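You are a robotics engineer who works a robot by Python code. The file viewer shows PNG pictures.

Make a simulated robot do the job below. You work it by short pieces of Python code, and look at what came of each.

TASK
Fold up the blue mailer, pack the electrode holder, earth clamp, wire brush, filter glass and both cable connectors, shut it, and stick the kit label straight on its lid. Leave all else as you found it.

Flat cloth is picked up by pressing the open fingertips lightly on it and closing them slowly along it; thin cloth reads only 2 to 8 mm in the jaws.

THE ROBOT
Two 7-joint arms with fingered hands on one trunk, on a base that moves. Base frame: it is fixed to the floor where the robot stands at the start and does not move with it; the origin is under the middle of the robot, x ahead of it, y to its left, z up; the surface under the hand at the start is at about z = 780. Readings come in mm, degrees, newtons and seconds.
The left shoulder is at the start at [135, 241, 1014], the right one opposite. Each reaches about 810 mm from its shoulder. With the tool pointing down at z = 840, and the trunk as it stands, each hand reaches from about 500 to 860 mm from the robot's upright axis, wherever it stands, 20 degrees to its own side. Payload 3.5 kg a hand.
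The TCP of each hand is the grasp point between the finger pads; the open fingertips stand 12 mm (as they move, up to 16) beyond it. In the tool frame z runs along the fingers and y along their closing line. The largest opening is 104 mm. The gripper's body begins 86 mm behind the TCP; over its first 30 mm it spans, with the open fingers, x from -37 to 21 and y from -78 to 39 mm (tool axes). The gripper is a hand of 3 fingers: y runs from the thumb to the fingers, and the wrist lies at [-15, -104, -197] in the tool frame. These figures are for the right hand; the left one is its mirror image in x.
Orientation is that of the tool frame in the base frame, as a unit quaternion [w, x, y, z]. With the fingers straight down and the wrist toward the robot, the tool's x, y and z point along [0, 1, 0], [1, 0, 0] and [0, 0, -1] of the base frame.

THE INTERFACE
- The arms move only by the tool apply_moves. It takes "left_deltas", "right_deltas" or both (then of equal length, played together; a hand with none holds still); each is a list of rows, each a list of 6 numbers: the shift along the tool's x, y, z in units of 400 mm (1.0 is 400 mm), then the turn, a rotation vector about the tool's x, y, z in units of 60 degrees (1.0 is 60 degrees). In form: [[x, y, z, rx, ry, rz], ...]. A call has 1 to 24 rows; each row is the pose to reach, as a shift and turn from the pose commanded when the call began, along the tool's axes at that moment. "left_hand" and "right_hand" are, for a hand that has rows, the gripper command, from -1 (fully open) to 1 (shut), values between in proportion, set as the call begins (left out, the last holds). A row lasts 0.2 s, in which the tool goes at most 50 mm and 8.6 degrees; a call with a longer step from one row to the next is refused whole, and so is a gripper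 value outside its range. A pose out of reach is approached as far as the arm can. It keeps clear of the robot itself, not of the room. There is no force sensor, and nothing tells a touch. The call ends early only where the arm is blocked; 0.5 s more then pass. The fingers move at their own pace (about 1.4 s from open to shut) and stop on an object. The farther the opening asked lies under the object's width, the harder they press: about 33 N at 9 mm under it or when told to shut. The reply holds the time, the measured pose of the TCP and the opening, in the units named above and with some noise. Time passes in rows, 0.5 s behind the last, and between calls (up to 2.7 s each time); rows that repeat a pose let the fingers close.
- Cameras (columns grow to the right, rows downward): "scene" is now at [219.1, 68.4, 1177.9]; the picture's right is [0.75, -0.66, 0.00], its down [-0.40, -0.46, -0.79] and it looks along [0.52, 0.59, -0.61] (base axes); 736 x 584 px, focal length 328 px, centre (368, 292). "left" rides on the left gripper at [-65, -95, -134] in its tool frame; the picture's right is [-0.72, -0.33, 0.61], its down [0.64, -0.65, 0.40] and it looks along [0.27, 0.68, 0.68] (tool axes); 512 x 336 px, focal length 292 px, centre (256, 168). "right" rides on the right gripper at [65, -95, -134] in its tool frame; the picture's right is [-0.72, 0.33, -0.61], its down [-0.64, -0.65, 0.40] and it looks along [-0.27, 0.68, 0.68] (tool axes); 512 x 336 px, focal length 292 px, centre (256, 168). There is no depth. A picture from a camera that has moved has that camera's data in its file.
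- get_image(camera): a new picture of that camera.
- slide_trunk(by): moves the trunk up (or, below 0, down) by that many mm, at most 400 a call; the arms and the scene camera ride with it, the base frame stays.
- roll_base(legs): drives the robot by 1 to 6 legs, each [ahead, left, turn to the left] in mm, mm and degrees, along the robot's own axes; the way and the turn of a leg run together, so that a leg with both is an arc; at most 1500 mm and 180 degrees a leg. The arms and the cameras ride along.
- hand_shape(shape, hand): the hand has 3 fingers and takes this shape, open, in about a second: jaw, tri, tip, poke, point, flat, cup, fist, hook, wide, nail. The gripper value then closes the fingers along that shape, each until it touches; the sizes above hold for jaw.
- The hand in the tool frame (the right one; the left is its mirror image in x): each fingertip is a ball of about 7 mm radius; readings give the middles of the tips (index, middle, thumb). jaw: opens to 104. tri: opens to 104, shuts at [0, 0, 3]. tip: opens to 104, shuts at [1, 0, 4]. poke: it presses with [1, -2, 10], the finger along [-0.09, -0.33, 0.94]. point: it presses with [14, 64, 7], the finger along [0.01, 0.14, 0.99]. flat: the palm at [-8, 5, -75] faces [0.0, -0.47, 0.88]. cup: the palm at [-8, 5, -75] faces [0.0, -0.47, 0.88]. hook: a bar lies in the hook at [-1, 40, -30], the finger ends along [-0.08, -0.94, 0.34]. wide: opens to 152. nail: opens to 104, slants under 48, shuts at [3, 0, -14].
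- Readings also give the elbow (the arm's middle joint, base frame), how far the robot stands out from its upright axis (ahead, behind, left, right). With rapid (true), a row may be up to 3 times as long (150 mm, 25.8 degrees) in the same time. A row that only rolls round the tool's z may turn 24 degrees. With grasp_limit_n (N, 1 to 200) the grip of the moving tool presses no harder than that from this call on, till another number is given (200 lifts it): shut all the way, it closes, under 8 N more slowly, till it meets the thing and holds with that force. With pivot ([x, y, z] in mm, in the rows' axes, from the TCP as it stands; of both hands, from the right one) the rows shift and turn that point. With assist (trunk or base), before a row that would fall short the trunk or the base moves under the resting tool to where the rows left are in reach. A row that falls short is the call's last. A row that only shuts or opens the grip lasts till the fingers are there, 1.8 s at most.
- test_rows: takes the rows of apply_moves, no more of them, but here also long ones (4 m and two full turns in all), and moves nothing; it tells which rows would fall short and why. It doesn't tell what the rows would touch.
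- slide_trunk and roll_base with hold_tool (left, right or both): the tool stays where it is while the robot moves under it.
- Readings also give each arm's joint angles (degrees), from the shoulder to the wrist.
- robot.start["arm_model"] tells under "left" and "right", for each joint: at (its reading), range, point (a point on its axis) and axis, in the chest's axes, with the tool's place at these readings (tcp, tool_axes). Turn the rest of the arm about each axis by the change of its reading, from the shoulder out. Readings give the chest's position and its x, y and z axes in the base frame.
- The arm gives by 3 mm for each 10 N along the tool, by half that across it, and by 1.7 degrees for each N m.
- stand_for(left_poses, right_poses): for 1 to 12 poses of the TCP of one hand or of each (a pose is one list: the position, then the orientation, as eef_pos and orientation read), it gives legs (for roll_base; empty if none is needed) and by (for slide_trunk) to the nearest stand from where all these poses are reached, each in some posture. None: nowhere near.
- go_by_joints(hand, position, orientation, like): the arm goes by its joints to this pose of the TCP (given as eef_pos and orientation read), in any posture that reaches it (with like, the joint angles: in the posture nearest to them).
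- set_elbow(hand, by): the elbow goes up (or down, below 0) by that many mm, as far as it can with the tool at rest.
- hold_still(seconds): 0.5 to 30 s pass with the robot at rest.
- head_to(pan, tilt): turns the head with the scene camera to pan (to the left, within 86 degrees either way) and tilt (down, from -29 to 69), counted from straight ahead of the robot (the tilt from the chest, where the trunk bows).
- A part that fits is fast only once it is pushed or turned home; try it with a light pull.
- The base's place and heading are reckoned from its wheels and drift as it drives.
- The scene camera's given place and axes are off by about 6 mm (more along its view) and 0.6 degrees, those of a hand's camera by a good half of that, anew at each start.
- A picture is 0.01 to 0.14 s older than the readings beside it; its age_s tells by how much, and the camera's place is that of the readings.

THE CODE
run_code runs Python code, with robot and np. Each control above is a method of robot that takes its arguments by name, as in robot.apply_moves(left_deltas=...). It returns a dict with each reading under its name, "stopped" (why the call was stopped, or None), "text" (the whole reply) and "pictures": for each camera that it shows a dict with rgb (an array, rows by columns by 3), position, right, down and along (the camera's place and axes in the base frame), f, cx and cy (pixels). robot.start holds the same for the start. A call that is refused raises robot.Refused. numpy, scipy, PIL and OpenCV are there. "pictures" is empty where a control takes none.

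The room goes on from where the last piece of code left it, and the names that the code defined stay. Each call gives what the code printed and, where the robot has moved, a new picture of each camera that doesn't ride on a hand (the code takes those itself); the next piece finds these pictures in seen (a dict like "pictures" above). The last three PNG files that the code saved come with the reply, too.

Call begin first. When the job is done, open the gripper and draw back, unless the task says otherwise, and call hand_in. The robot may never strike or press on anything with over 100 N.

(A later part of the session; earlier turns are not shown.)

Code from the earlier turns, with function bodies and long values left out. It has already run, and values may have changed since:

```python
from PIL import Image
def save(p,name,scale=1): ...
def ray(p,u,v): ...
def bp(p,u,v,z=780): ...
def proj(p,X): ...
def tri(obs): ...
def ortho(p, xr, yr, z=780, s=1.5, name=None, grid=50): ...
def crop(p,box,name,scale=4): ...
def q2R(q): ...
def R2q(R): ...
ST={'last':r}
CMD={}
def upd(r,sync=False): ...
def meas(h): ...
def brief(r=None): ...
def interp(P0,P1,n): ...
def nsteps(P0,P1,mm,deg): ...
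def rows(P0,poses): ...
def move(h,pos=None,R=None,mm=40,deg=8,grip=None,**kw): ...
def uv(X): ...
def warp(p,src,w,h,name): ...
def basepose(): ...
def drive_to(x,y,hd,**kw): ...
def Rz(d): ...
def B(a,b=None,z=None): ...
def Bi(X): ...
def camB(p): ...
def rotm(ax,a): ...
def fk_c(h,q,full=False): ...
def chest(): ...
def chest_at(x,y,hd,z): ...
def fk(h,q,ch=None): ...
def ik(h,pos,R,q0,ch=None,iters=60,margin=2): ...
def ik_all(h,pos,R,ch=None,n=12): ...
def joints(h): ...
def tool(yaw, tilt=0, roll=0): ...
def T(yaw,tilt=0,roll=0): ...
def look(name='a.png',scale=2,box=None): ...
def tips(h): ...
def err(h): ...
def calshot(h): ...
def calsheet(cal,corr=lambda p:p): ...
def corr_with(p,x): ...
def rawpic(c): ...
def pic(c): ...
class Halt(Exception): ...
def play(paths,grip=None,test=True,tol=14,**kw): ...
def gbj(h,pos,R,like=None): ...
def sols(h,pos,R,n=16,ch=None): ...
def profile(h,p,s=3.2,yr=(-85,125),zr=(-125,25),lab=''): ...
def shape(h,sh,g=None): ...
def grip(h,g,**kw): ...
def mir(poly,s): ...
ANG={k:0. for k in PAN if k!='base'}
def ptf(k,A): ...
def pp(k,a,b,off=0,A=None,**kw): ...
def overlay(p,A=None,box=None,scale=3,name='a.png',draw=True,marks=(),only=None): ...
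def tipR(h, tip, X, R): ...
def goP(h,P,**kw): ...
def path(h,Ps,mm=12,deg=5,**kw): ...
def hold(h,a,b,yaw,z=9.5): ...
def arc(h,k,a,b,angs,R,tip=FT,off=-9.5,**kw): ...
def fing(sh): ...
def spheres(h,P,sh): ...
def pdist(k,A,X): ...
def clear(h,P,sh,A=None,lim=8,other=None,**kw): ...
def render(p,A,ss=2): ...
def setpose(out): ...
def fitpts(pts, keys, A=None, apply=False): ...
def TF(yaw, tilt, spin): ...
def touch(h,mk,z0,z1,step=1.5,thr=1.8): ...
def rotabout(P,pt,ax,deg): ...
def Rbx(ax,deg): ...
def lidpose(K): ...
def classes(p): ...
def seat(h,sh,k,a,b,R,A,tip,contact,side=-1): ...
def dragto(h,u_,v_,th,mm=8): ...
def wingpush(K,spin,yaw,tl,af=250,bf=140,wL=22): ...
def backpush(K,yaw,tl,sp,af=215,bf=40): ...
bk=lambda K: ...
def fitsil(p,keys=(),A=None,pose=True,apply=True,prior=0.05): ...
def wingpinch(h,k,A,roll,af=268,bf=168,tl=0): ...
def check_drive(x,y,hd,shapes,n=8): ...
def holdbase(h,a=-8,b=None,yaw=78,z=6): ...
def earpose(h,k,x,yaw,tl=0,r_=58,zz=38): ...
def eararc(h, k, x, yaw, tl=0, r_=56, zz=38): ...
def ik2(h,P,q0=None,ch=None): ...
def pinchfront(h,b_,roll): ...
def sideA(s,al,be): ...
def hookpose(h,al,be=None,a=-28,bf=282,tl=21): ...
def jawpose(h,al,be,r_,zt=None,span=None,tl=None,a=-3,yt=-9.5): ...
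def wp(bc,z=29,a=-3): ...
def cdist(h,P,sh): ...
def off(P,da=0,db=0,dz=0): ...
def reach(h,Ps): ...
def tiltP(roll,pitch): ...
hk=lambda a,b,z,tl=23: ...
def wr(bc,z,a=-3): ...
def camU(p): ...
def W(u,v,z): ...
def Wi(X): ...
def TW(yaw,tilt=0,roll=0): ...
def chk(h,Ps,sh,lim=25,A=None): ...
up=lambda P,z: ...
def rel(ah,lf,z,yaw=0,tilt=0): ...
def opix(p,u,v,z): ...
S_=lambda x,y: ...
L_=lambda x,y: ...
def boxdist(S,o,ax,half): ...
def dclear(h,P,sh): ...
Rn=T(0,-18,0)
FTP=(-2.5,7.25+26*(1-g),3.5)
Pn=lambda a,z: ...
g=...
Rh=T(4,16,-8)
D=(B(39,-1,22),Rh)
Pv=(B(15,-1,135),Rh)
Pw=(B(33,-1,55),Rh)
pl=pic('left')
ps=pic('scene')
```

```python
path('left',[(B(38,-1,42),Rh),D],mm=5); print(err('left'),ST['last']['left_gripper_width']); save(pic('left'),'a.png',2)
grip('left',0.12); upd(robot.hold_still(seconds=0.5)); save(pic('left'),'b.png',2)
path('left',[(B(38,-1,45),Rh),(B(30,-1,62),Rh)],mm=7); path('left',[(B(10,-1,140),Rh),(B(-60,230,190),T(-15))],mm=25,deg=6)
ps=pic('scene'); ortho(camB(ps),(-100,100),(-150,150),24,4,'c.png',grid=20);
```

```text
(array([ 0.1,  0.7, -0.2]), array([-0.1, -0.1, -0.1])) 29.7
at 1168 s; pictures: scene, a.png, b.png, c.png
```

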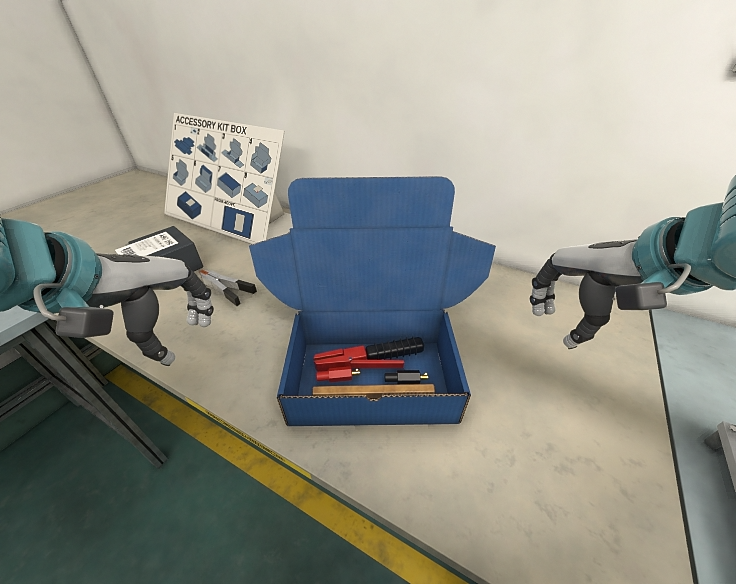

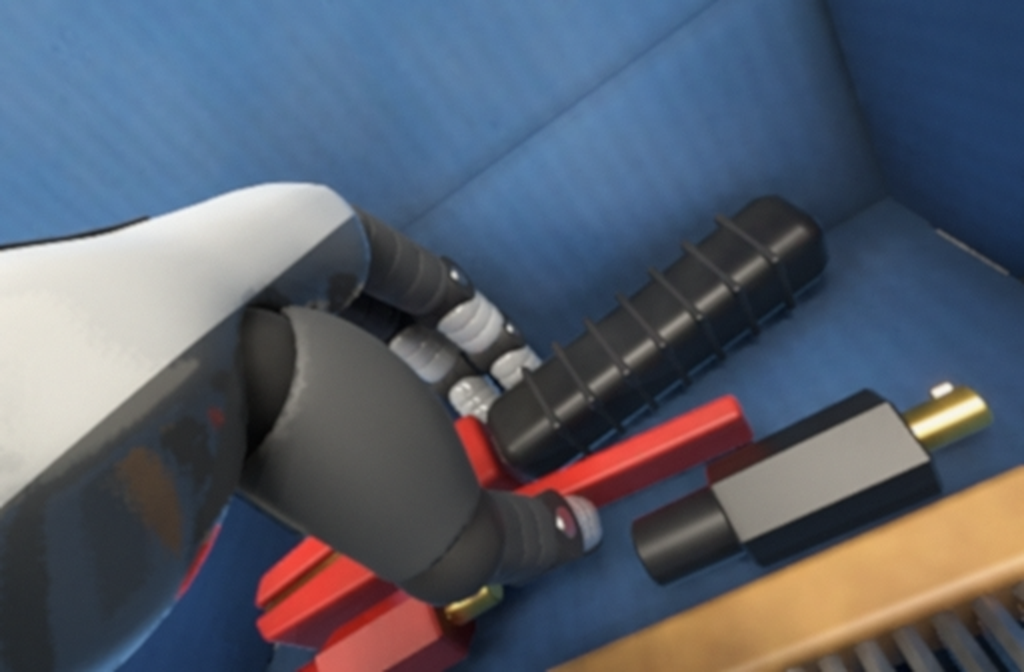

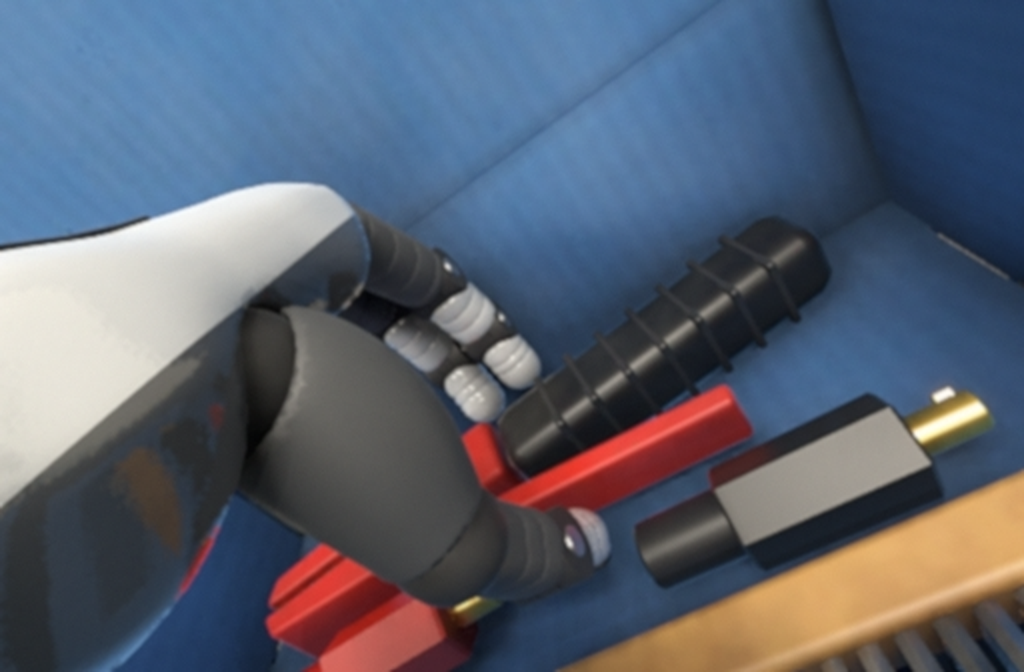

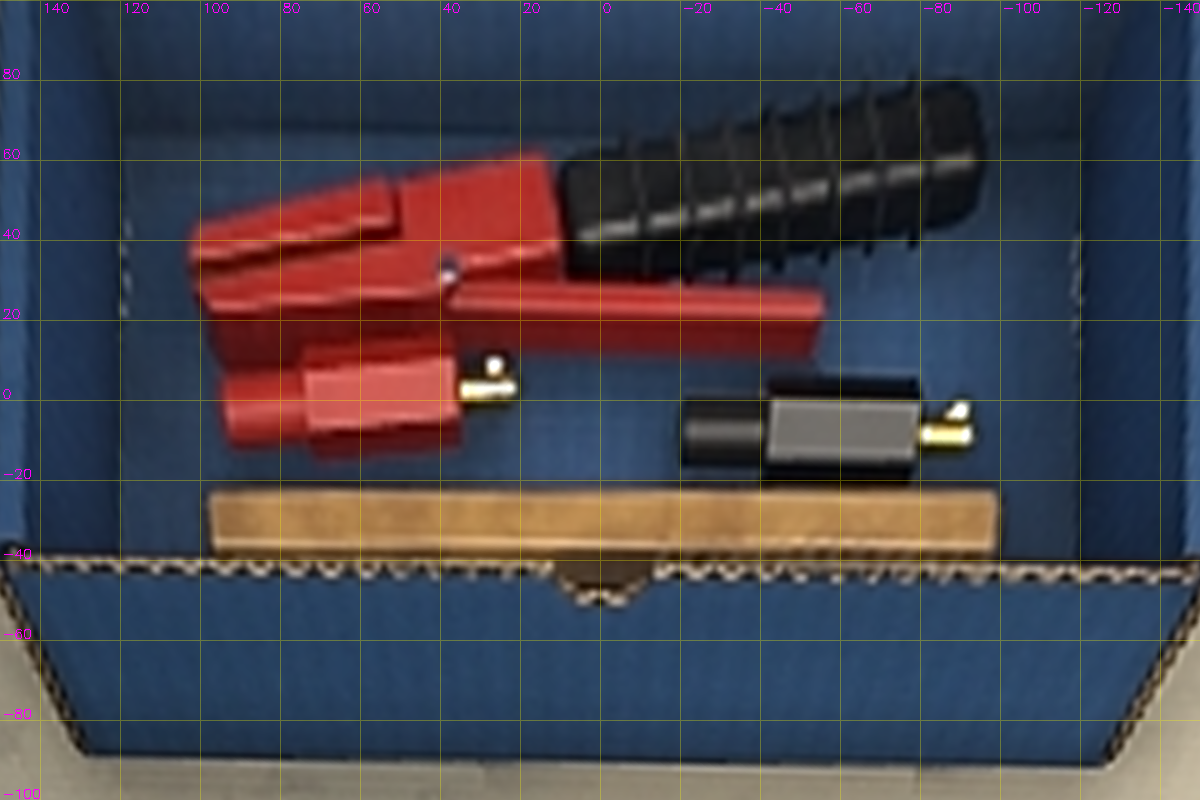

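```python
o=fitsil(ps,['K','lid'],dict(ANG),True,True)
tg={'clamp':(W(720,478,14),TW(0,0,-5)),'glass':(W(884,401,12),TW(2,3,-5)),'box':(B(12,6,40),T(0,0,-8)),'boxup':(B(0,6,140),T(0,0,-8)),'via':(W(540,270,170),TW(15,0,-8))}
for (u,v,hd) in ((150,0,20),(170,-40,25),(170,30,15),(150,50,10),(190,-60,25)):
    X=W(u,v,0); ch=chest_at(X[0],X[1],23.7+hd,1112); s=''
    for k,P in tg.items():
        out=ik_all('left',P[0],P[1],ch,n=6); s+=f' {k}:{round(out[0][0]) if out else None}'
    print((u,v,hd),s)
```

```text
{'da': 3.3, 'db': 0.1, 'th': -0.6, 'K': 85.3, 'lid': 0.1} 736
(150, 0, 20)  clamp:58 glass:None box:10 boxup:17 via:8
(170, -40, 25)  clamp:46 glass:None box:19 boxup:16 via:10
(170, 30, 15)  clamp:52 glass:None box:5 boxup:8 via:None
(150, 50, 10)  clamp:61 glass:None box:7 boxup:6 via:None
(190, -60, 25)  clamp:49 glass:None box:11 boxup:11 via:4
at 1168 s; pictures: none, as the robot has not moved
```

```python
def goleft(vv,uu=140):
    r=upd(robot.roll_base(legs=[[-130,40,0]]),True); assert not r['stopped']
    PL=rel(480,250,200,-15); PR=rel(480,-200,200,15)
    assert not chk('left',[PL],-1,40) and not chk('right',[PR],0.2,40)
    path('left',[PL],mm=35,deg=8); path('right',[PR],mm=35,deg=8)
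    X=W(35,-120,0); c=check_drive(X[0],X[1],23.7,{'left':0,'right':0}); print(c); assert not c; drive_to(X[0],X[1],23.7)
    X=W(35,vv,0); c=check_drive(X[0],X[1],23.7,{'left':0,'right':0},n=20); print(c); assert not c; drive_to(X[0],X[1],23.7)
    print(Wi(basepose()[0]).round(),np.degrees(basepose()[1]))
goleft(370)
PR=rel(480,30,150,10); print(chk('right',[PR],0.2,50),reach('right',[PR])); path('right',[PR],mm=35,deg=8)
X=W(150,370,0); c=check_drive(X[0],X[1],23.7,{'left':0,'right':0}); print(c); assert not c; drive_to(X[0],X[1],23.7)
ps=pic('scene'); pl=pic('left'); pr=pic('right'); save(pr,'a.png',2); ortho(camU(pl),(660,940),(320,580),798,4,'b.png',grid=20); ortho(camU(pr),(660,940),(320,580),798,4,'c.png',grid=20);
```

```text
set()
set()
[  36.  375. -780.] 24.1
[] ok
set()
at 1181 s; pictures: scene, a.png, b.png, c.png
```

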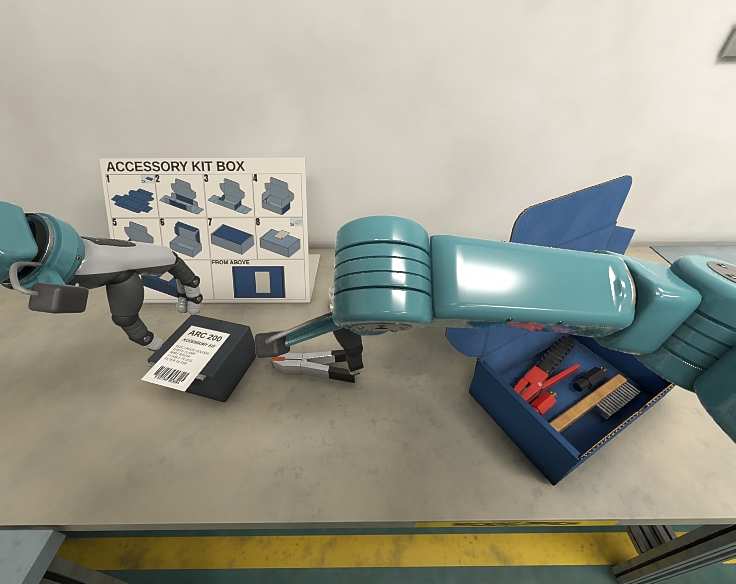

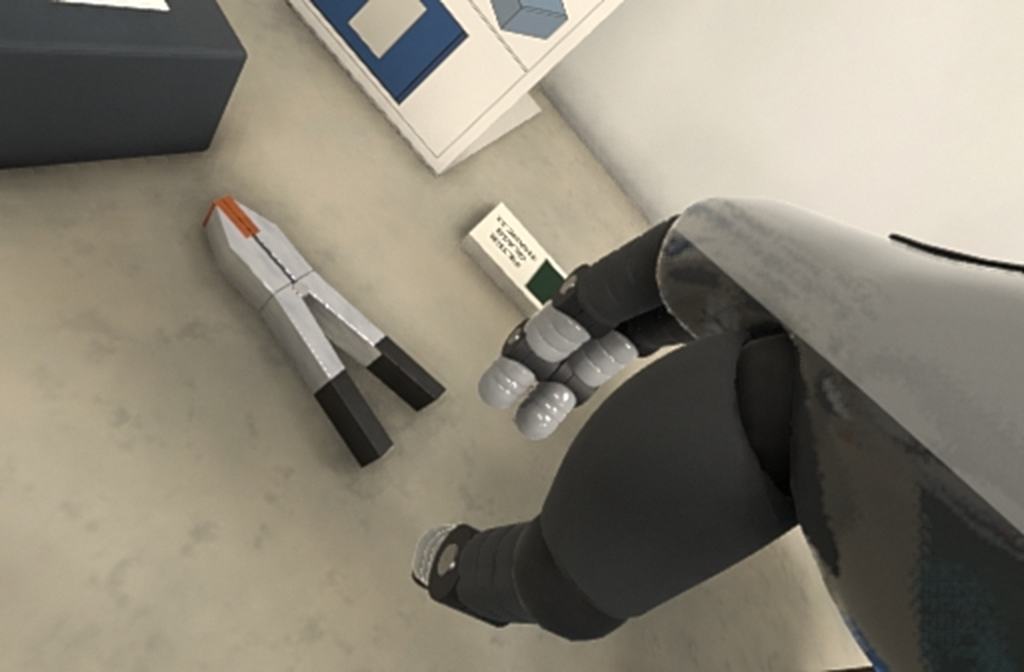

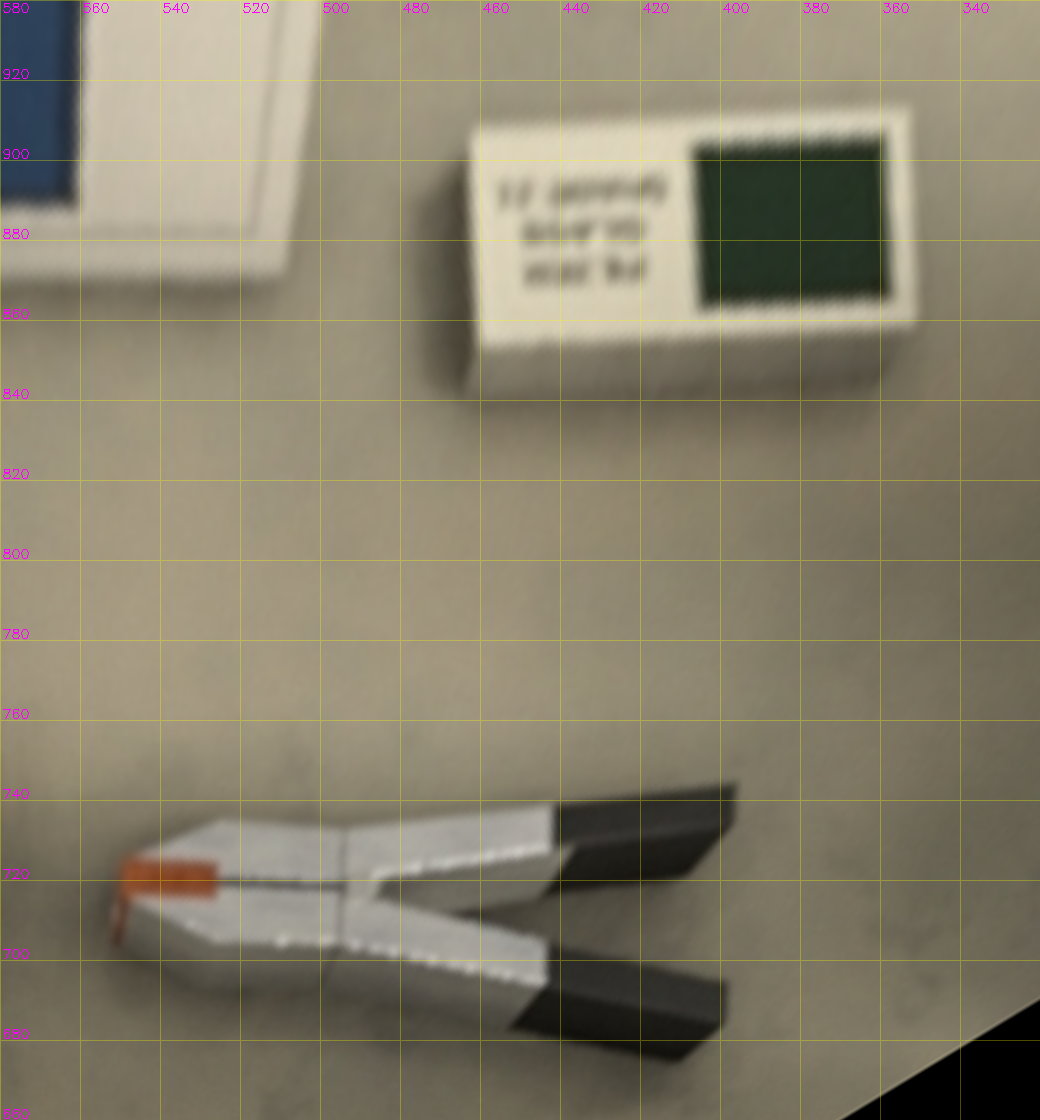

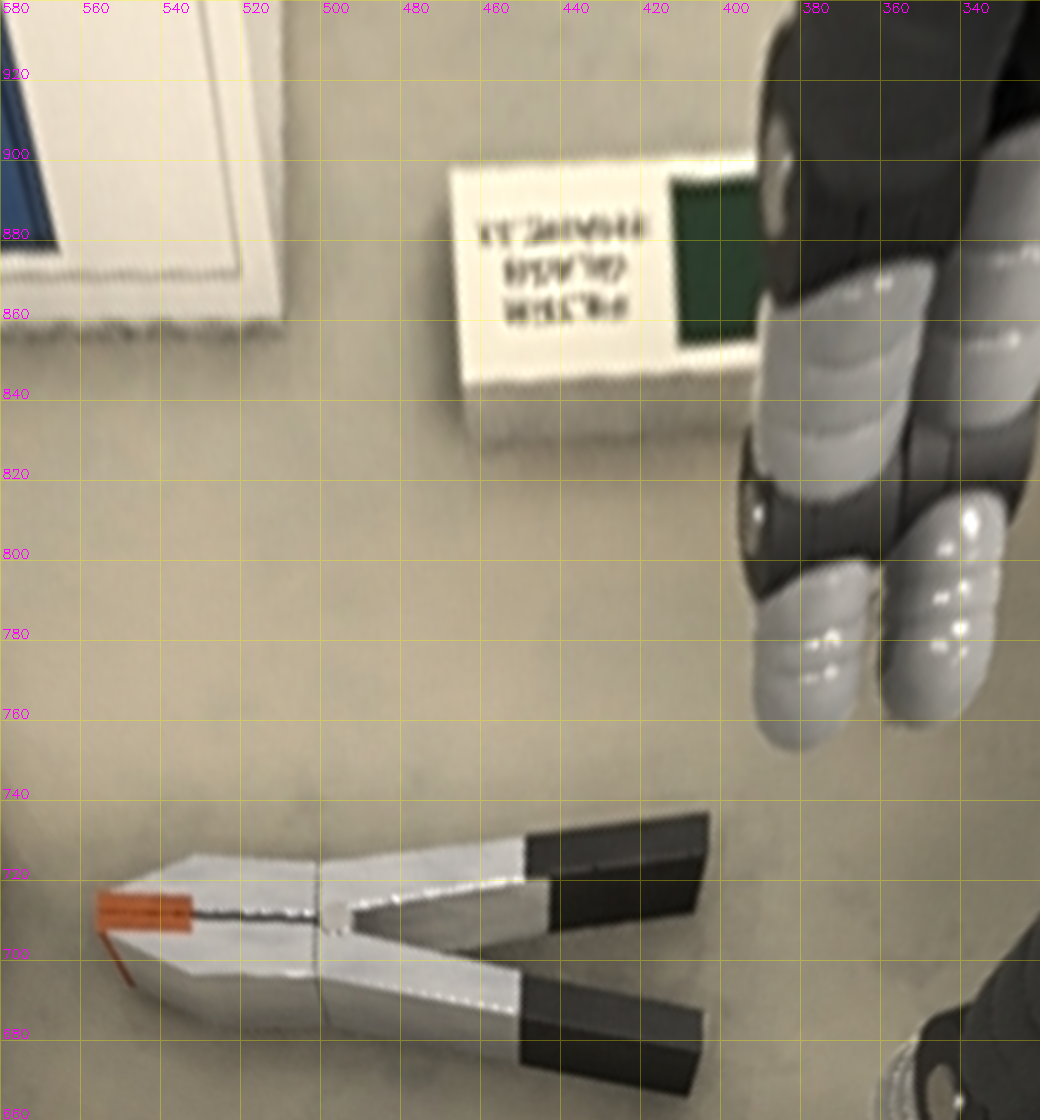

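```python
RC=TW(-2,0,6); G=(W(717.5,478,13.5),RC); print(reach('right',[up(G,70),G])[:200],dclear('right',G,-0.1),chk('right',[up(G,70),G],-0.1,50)[:2])
path('right',[(W(690,460,110),RC),up(G,45)],mm=25,deg=6,grip={'right':-0.1}); path('right',[G],mm=8); print(Wi(ST['last']['right_elbow']).round())
save(pic('left'),'a.png',2)
grip('right',1,grasp_limit_n=200); upd(robot.hold_still(seconds=0.5)); print(ST['last']['right_gripper_width'],err('right'))
q0=pic('right'); path('right',[up(G,50)],mm=6); upd(robot.hold_still(seconds=1.5)); q1=pic('right'); print(ST['last']['right_gripper_width'],ST['last']['right_fingertips'])
Image.fromarray(np.vstack([q0['rgb'][80:],q1['rgb'][80:]])).resize((1024,1024)).save('b.png')
```

```text
ok disp:cam:79 label:cam:98 table:midT:1 [((264, 342, 51), 'table:midT:39'), ((264, 342, 32), 'table:midT:20')]
[531. 179. 236.]
23.3 (array([-2.2,  0.1, -0.8]), array([-0.2,  0.1,  0.1]))
24.2 [[0.1, 19.2, 4.3], [-10.9, 21.3, 3.4], [-4.0, -20.4, 1.8]]
at 1190 s; pictures: scene, a.png, b.png
```

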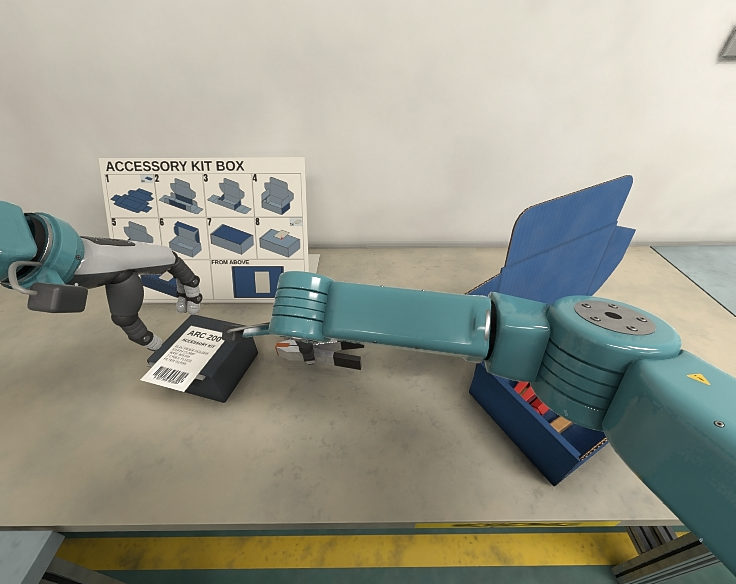

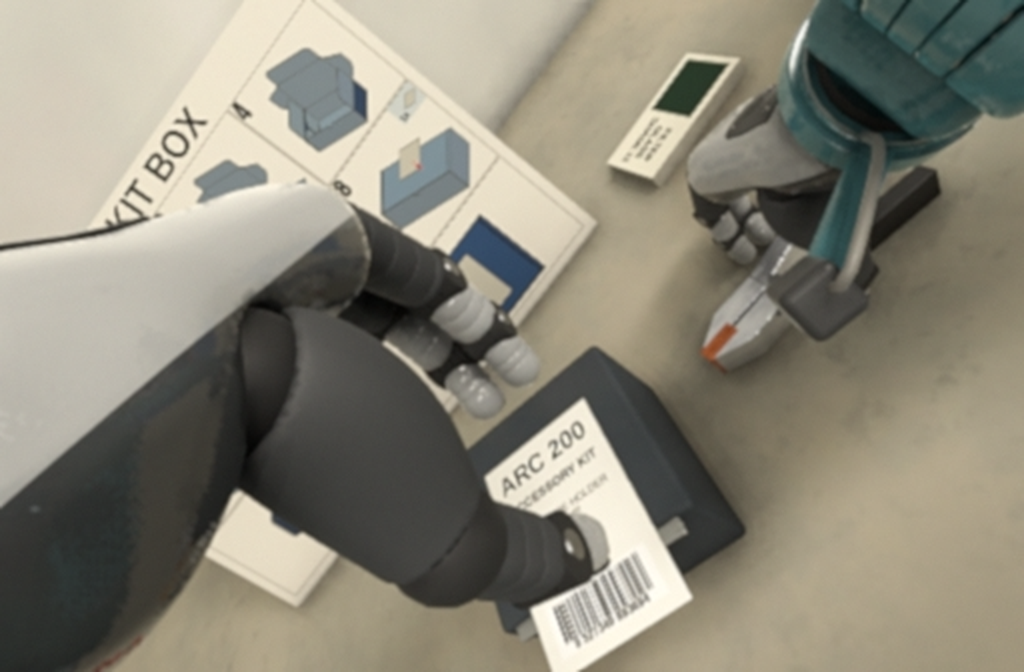

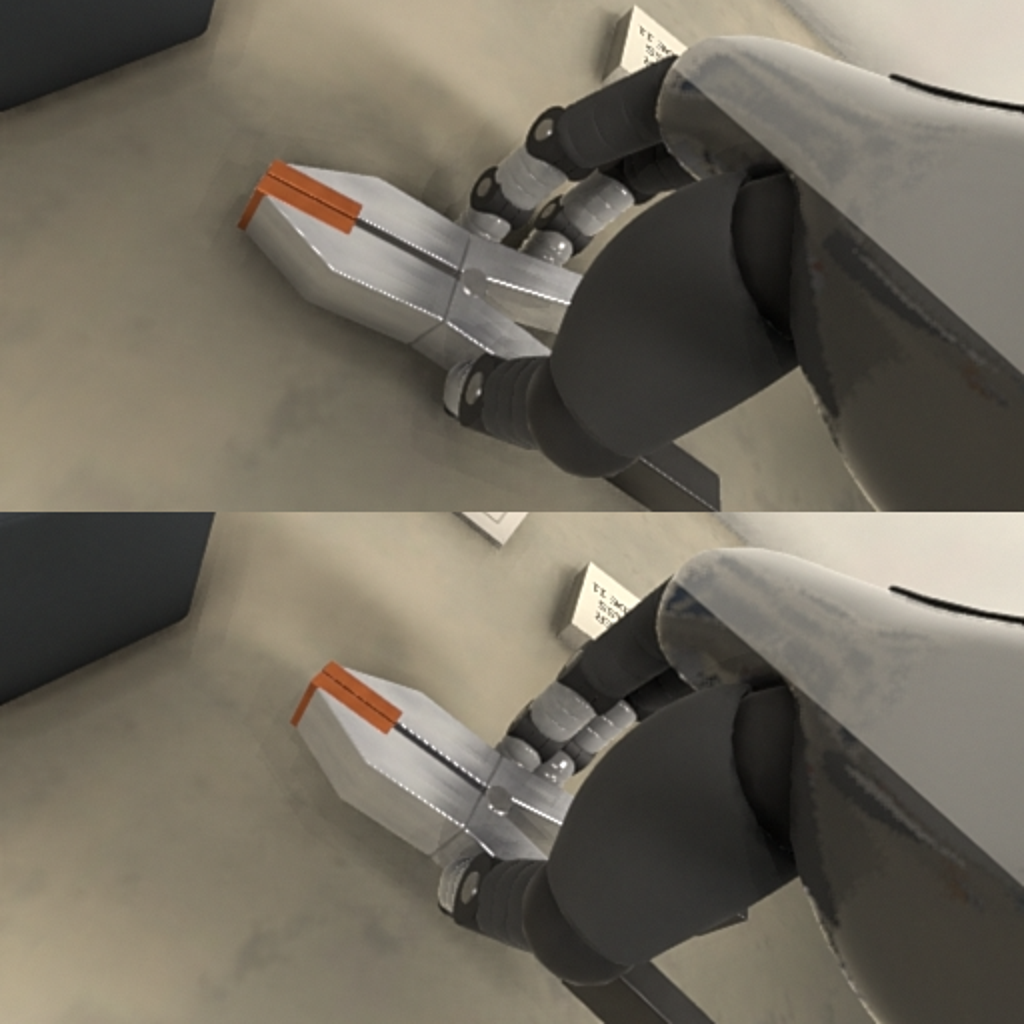

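```python
path('right',[(W(690,465,110),RC),(W(630,400,150),RC)],mm=20); q2=pic('right'); print(ST['last']['right_gripper_width'],Wi(ST['last']['right_elbow']).round())
Image.fromarray(np.vstack([q1['rgb'][80:],q2['rgb'][80:]])).resize((1024,1024)).save('b.png'); save(pic('left'),'a.png',2)
RG=TW(2,4,-8); GG=(W(883,406,12.5),RG); print(reach('left',[(W(760,520,150),RG),up(GG,70),GG])[:300])
```

```text
22.4 [549.  92. 303.]
ok
at 1193 s; pictures: scene, b.png, a.png
```

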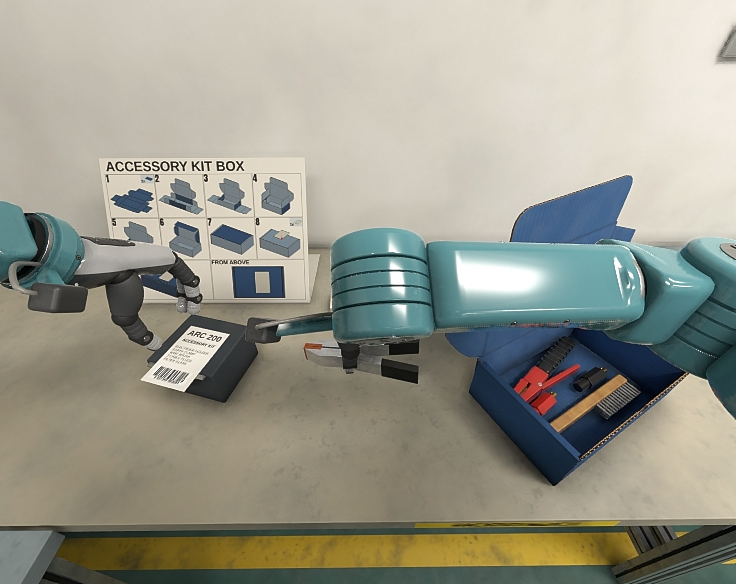

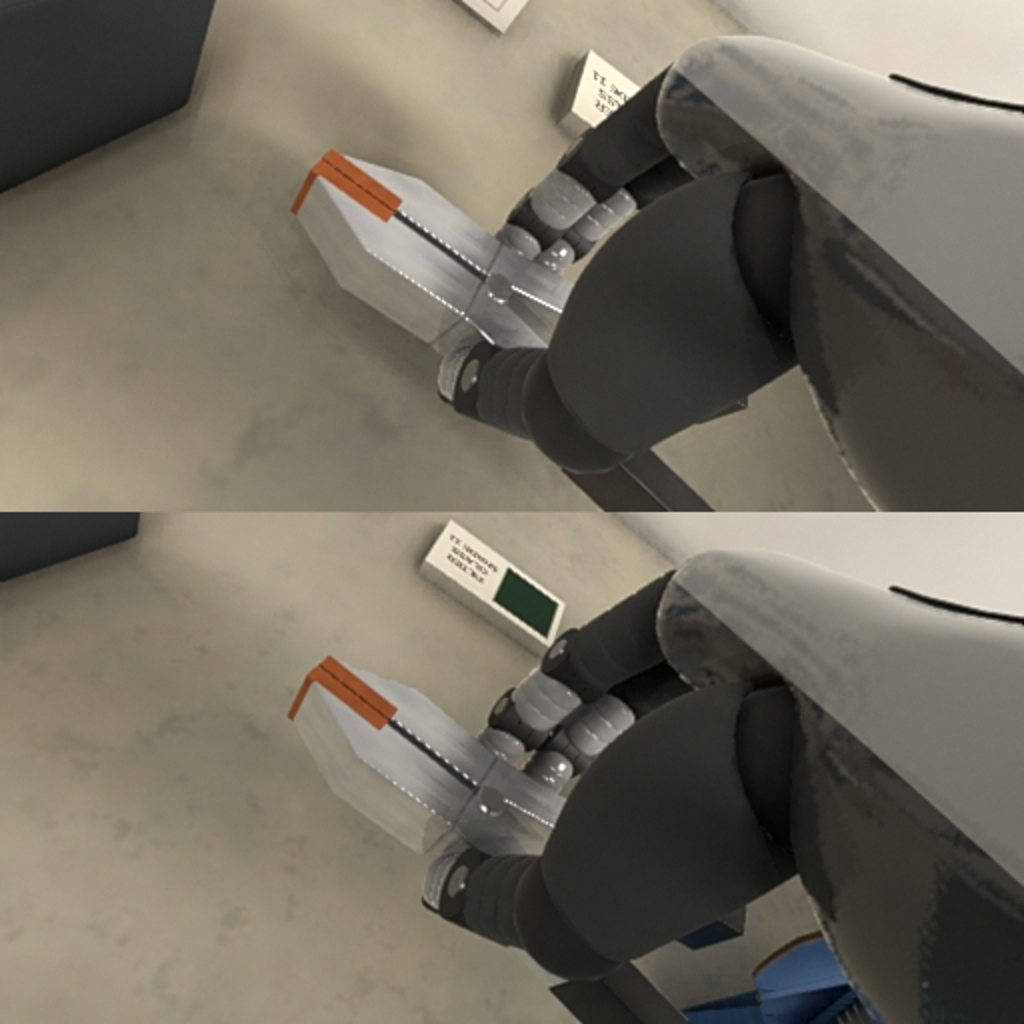

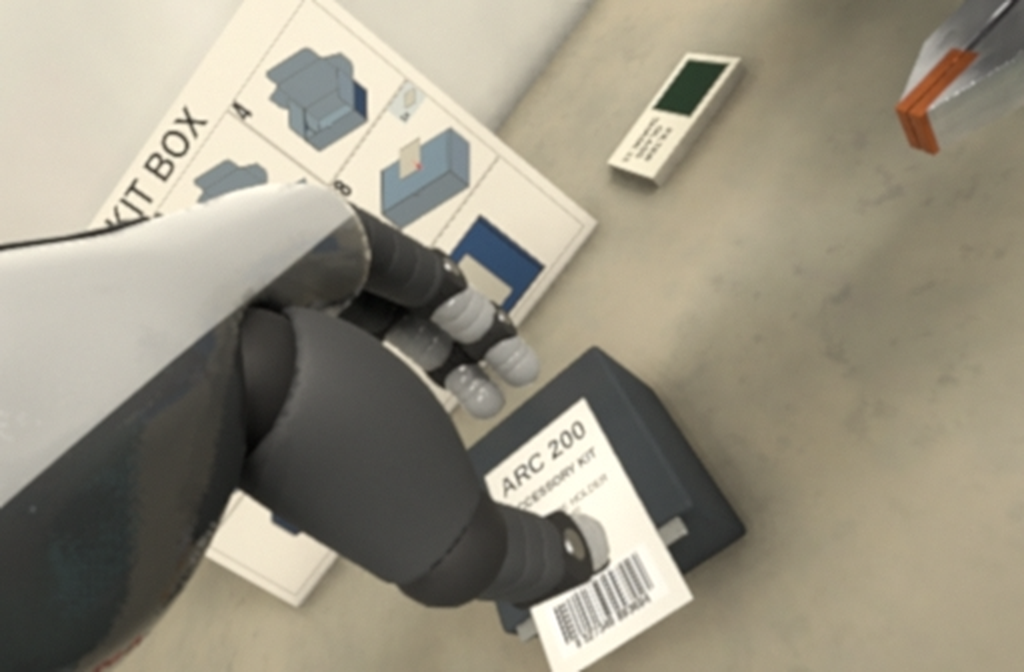

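```python
for uv_ in ((560,340),(580,350),(600,360)):
    P=(W(uv_[0],uv_[1],160),TW(10,0,6)); r_=reach('right',[P]); print(uv_,r_[:100],clear('right',P,0.5,lim=60))
    if r_=='ok': break
path('right',[P],mm=20,deg=4); print(Wi(ST['last']['right_elbow']).round())
Ph=(W(873,406,60),RG)
for Q in interp(CMD['left'],(W(780,500,170),RG),4)+interp((W(780,500,170),RG),Ph,4): print(Wi(Q[0]).round(),dclear('left',Q,-0.5),clear('left',Q,-0.5,lim=60,other=(CMD['right'],0.5)))
```

```text
(560, 340) ok 
[530.  20. 306.]
[669. 589. 192.] disp:midT:95 label:midT:97 table:thT:181 
[706. 559. 185.] disp:midT:92 label:thT:105 table:thT:173 
[743. 530. 177.] disp:thT:97 label:thT:113 table:thT:165 
[780. 500. 170.] disp:thT:109 label:thT:133 table:thT:157 
[803. 477. 142.] disp:thT:117 label:thT:146 table:thT:129 
[826. 453. 115.] disp:thM:135 label:thM:166 table:thT:102 
[850. 430.  88.] disp:flange:147 label:flange:171 table:thT:74 
[873. 406.  60.] disp:flange:153 label:flange:181 table:thT:47 table:thT:47
at 1194 s; pictures: scene
```

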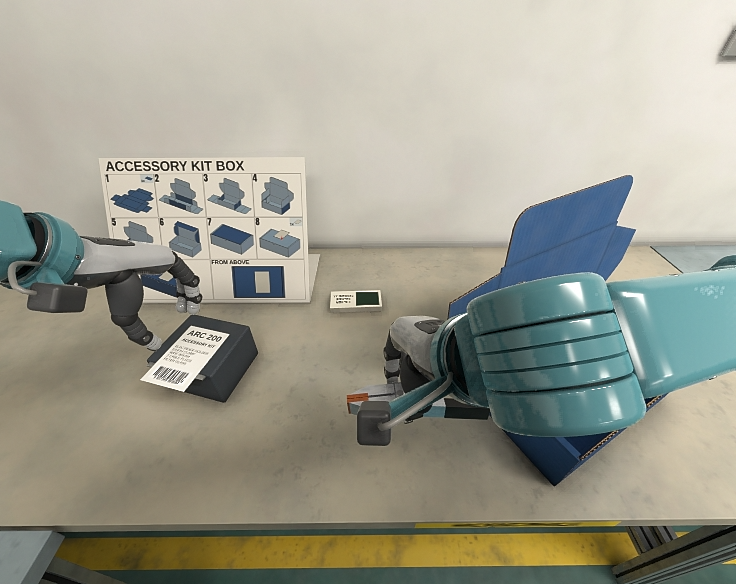

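```python
path('left',[(W(770,470,170),RG),Ph],mm=28,deg=6,grip={'left':-0.5}); print(Wi(ST['last']['left_elbow']).round())
pl=pic('left'); save(pl,'a.png',2); ortho(camU(pl),(820,940),(320,480),796,6,'b.png',grid=10); print([Wi(B(t)).round(1) for t in tips('left')])
```

```text
[535. 614. 230.]
[array([921.6, 402.3,  59.1]), array([921.4, 419.3,  55.7]), array([829.2, 405. ,  52.5])]
at 1198 s; pictures: scene, a.png, b.png
```

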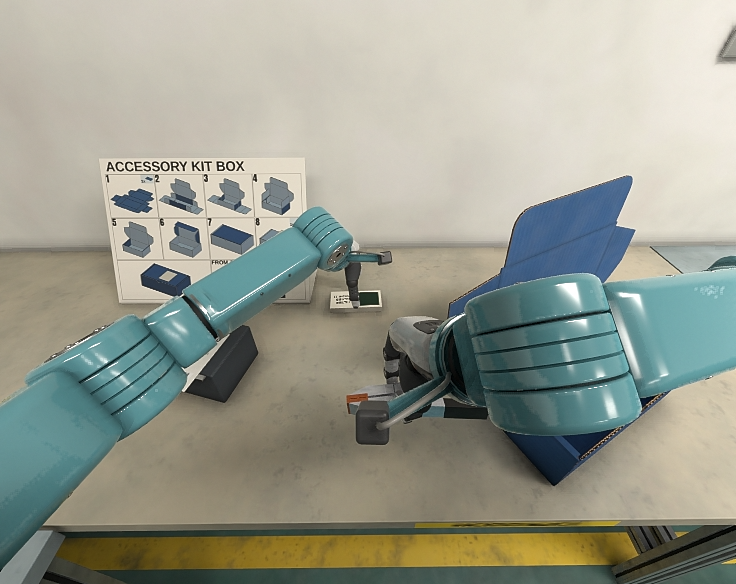

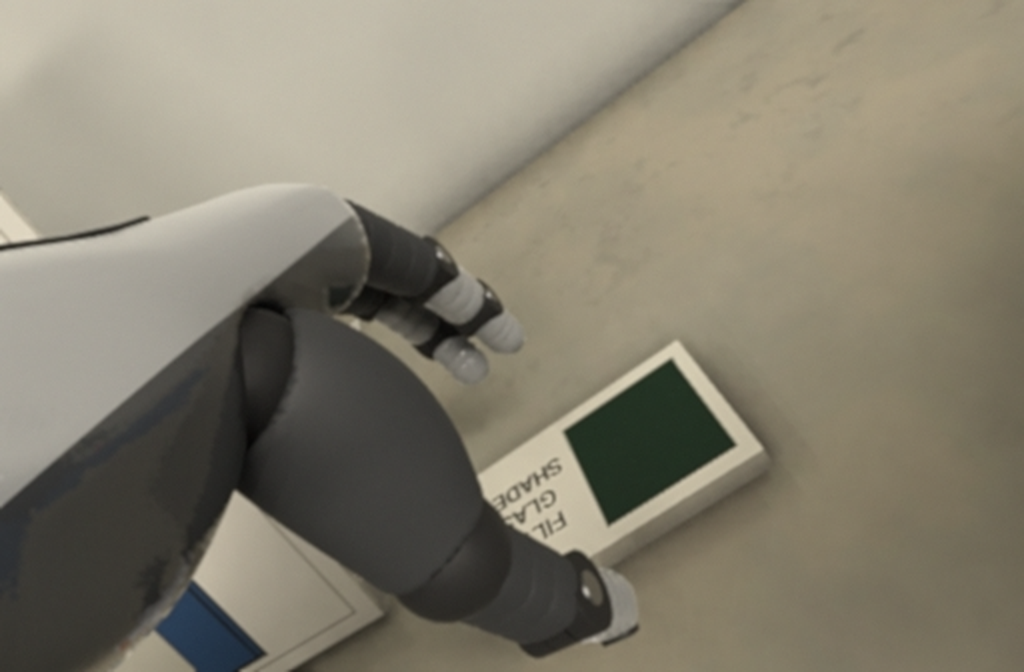

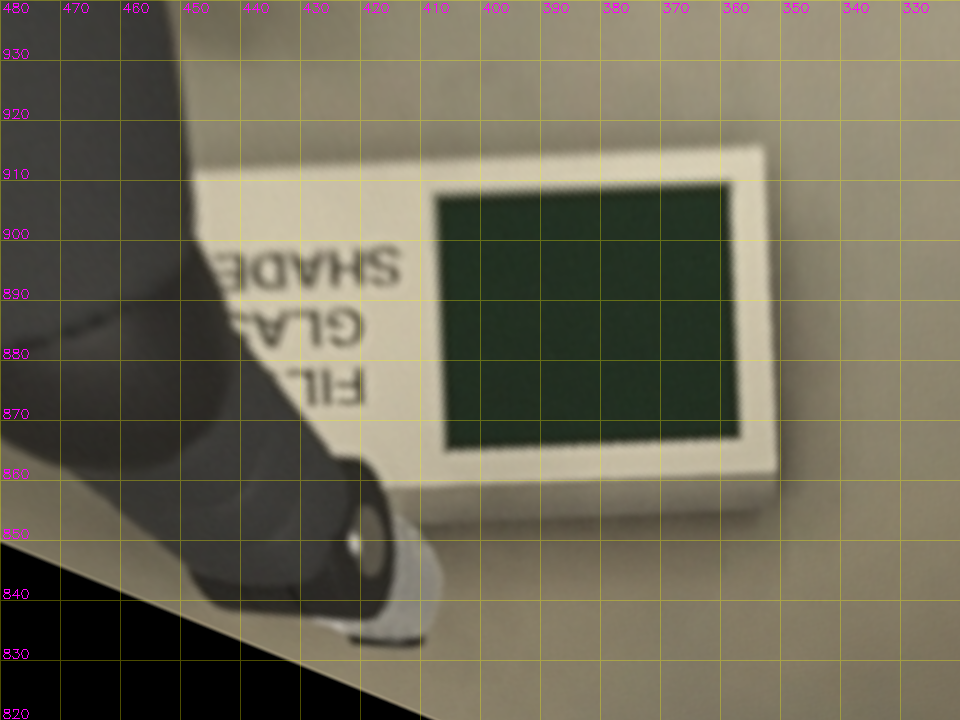

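```python
RG=TW(2,0,-4); GG=(W(887.5,406,11.5),RG); print(reach('left',[up(GG,40),GG])[:200])
path('left',[up(GG,40),GG],mm=7,deg=3); print(err('left'),[Wi(B(t)).round(1) for t in tips('left')])
grip('left',1,grasp_limit_n=10); upd(robot.hold_still(seconds=0.6)); print(ST['last']['left_gripper_width'],err('left'))
q0=pic('left'); path('left',[up(GG,35)],mm=5); upd(robot.hold_still(seconds=1)); q1=pic('left'); print(ST['last']['left_gripper_width'],ST['last']['left_fingertips'])
Image.fromarray(np.vstack([q0['rgb'][80:],q1['rgb'][80:]])).resize((1024,1024)).save('b.png')
```

```text
ok
(array([0. , 0.5, 1.1]), array([-0.2,  0.1, -0.2])) [array([932.9, 401.9,   9.6]), array([932.6, 419.2,   7.3]), array([840.3, 405.7,  10. ])]
48.6 (array([0.9, 0.6, 1.4]), array([-0.2,  0.1, -0.2]))
48.0 [[-6.4, 29.2, 4.3], [11.1, 29.3, 4.3], [-0.2, -35.0, 2.1]]
at 1205 s; pictures: scene, b.png
```

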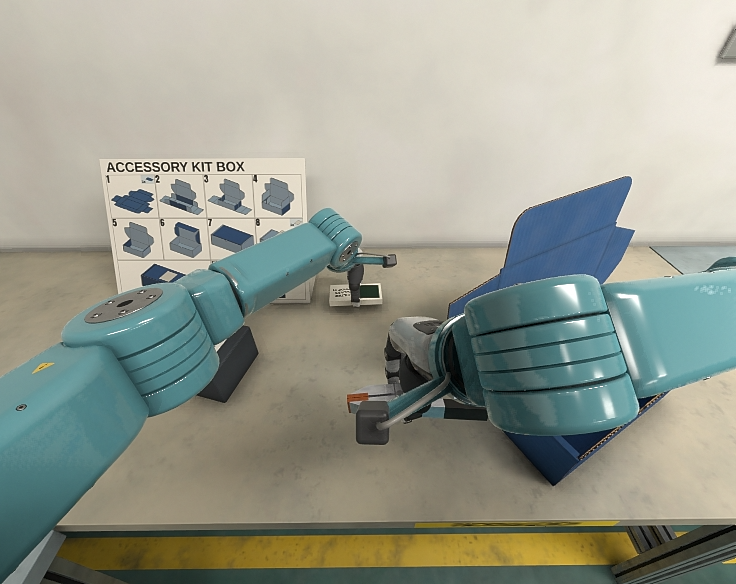

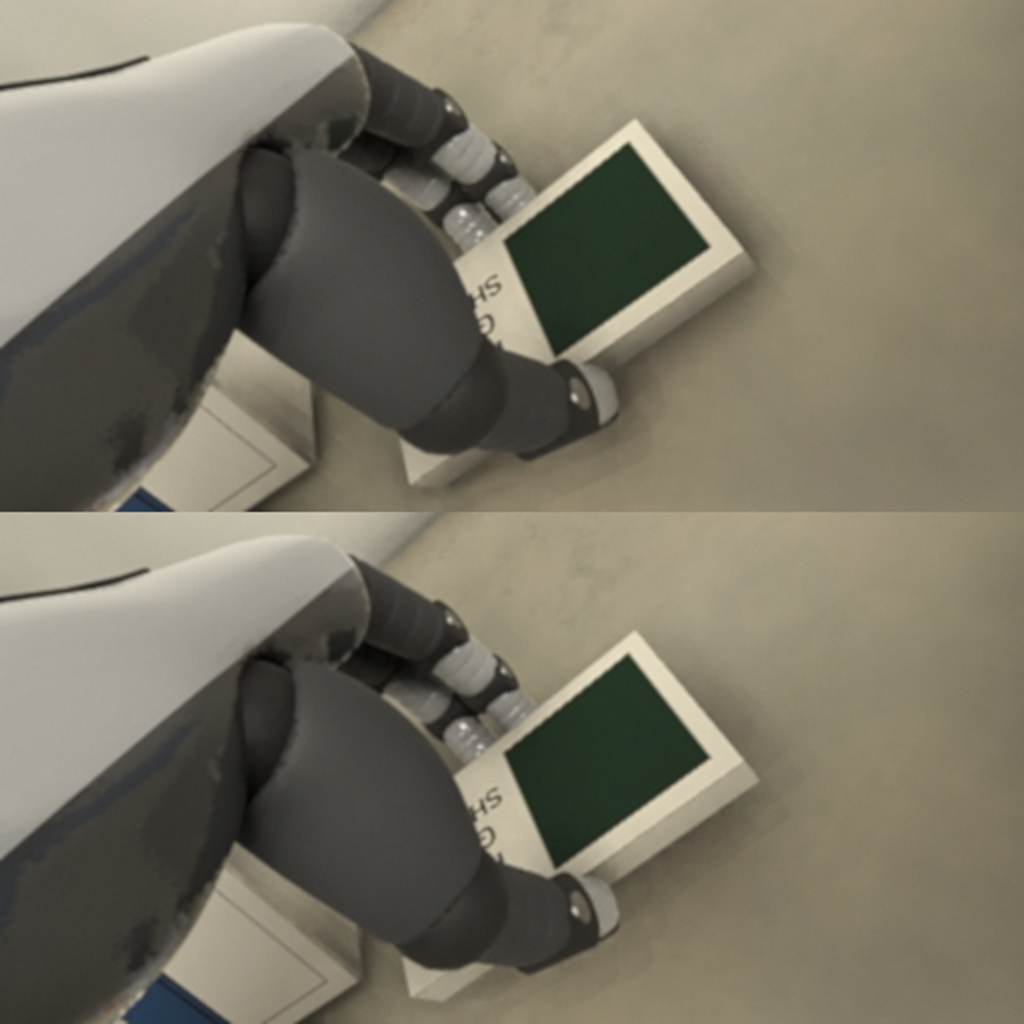

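```python
path('left',[(W(850,410,90),RG),(W(760,480,175),RG),(W(650,600,195),RG)],mm=20)
X=W(32,370,0); drive_to(X[0],X[1],23.7)
PR=(rel(480,-130,175)[0],TW(10,0,6)); print(reach('right',[PR]),chk('right',[PR],0.5,50)); path('right',[PR],mm=15,deg=4)
def gofront(x=258,y=-118,hd=53,sh={'left':0.1,'right':0.5}):
    X=W(30,-220,0); c=check_drive(X[0],X[1],23.7,sh,n=20); print(c); assert not c
    drive_to(X[0],X[1],23.7); print(ST['last']['left_gripper_width'],ST['last']['right_gripper_width'])
    b,h=basepose(); c=check_drive(b[0],b[1],hd,sh); assert not c,c
    upd(robot.roll_base(legs=[[0,0,hd-float(np.degrees(h))]]),True)
    c=check_drive(x,y,hd,sh); assert not c,c
    drive_to(x,y,hd); print(basepose(),ST['last']['left_gripper_width'],ST['last']['right_gripper_width'])
gofront()
ps=pic('scene'); o=fitsil(ps,['K','lid'],dict(ANG),True,True); overlay(ps,ANG,(130,140,610,480),3,'a.png'); save(pic('right'),'b.png',2)
```

```text
ok []
set()
48.2 22.3
(array([ 255.9, -117.2,    0. ]), np.float64(0.9232791743050003)) 47.6 22.4
{'da': -1.2, 'db': -4.7, 'th': -0.3, 'K': 84.8, 'lid': 0.6} 697
at 1221 s; pictures: scene, a.png, b.png
```

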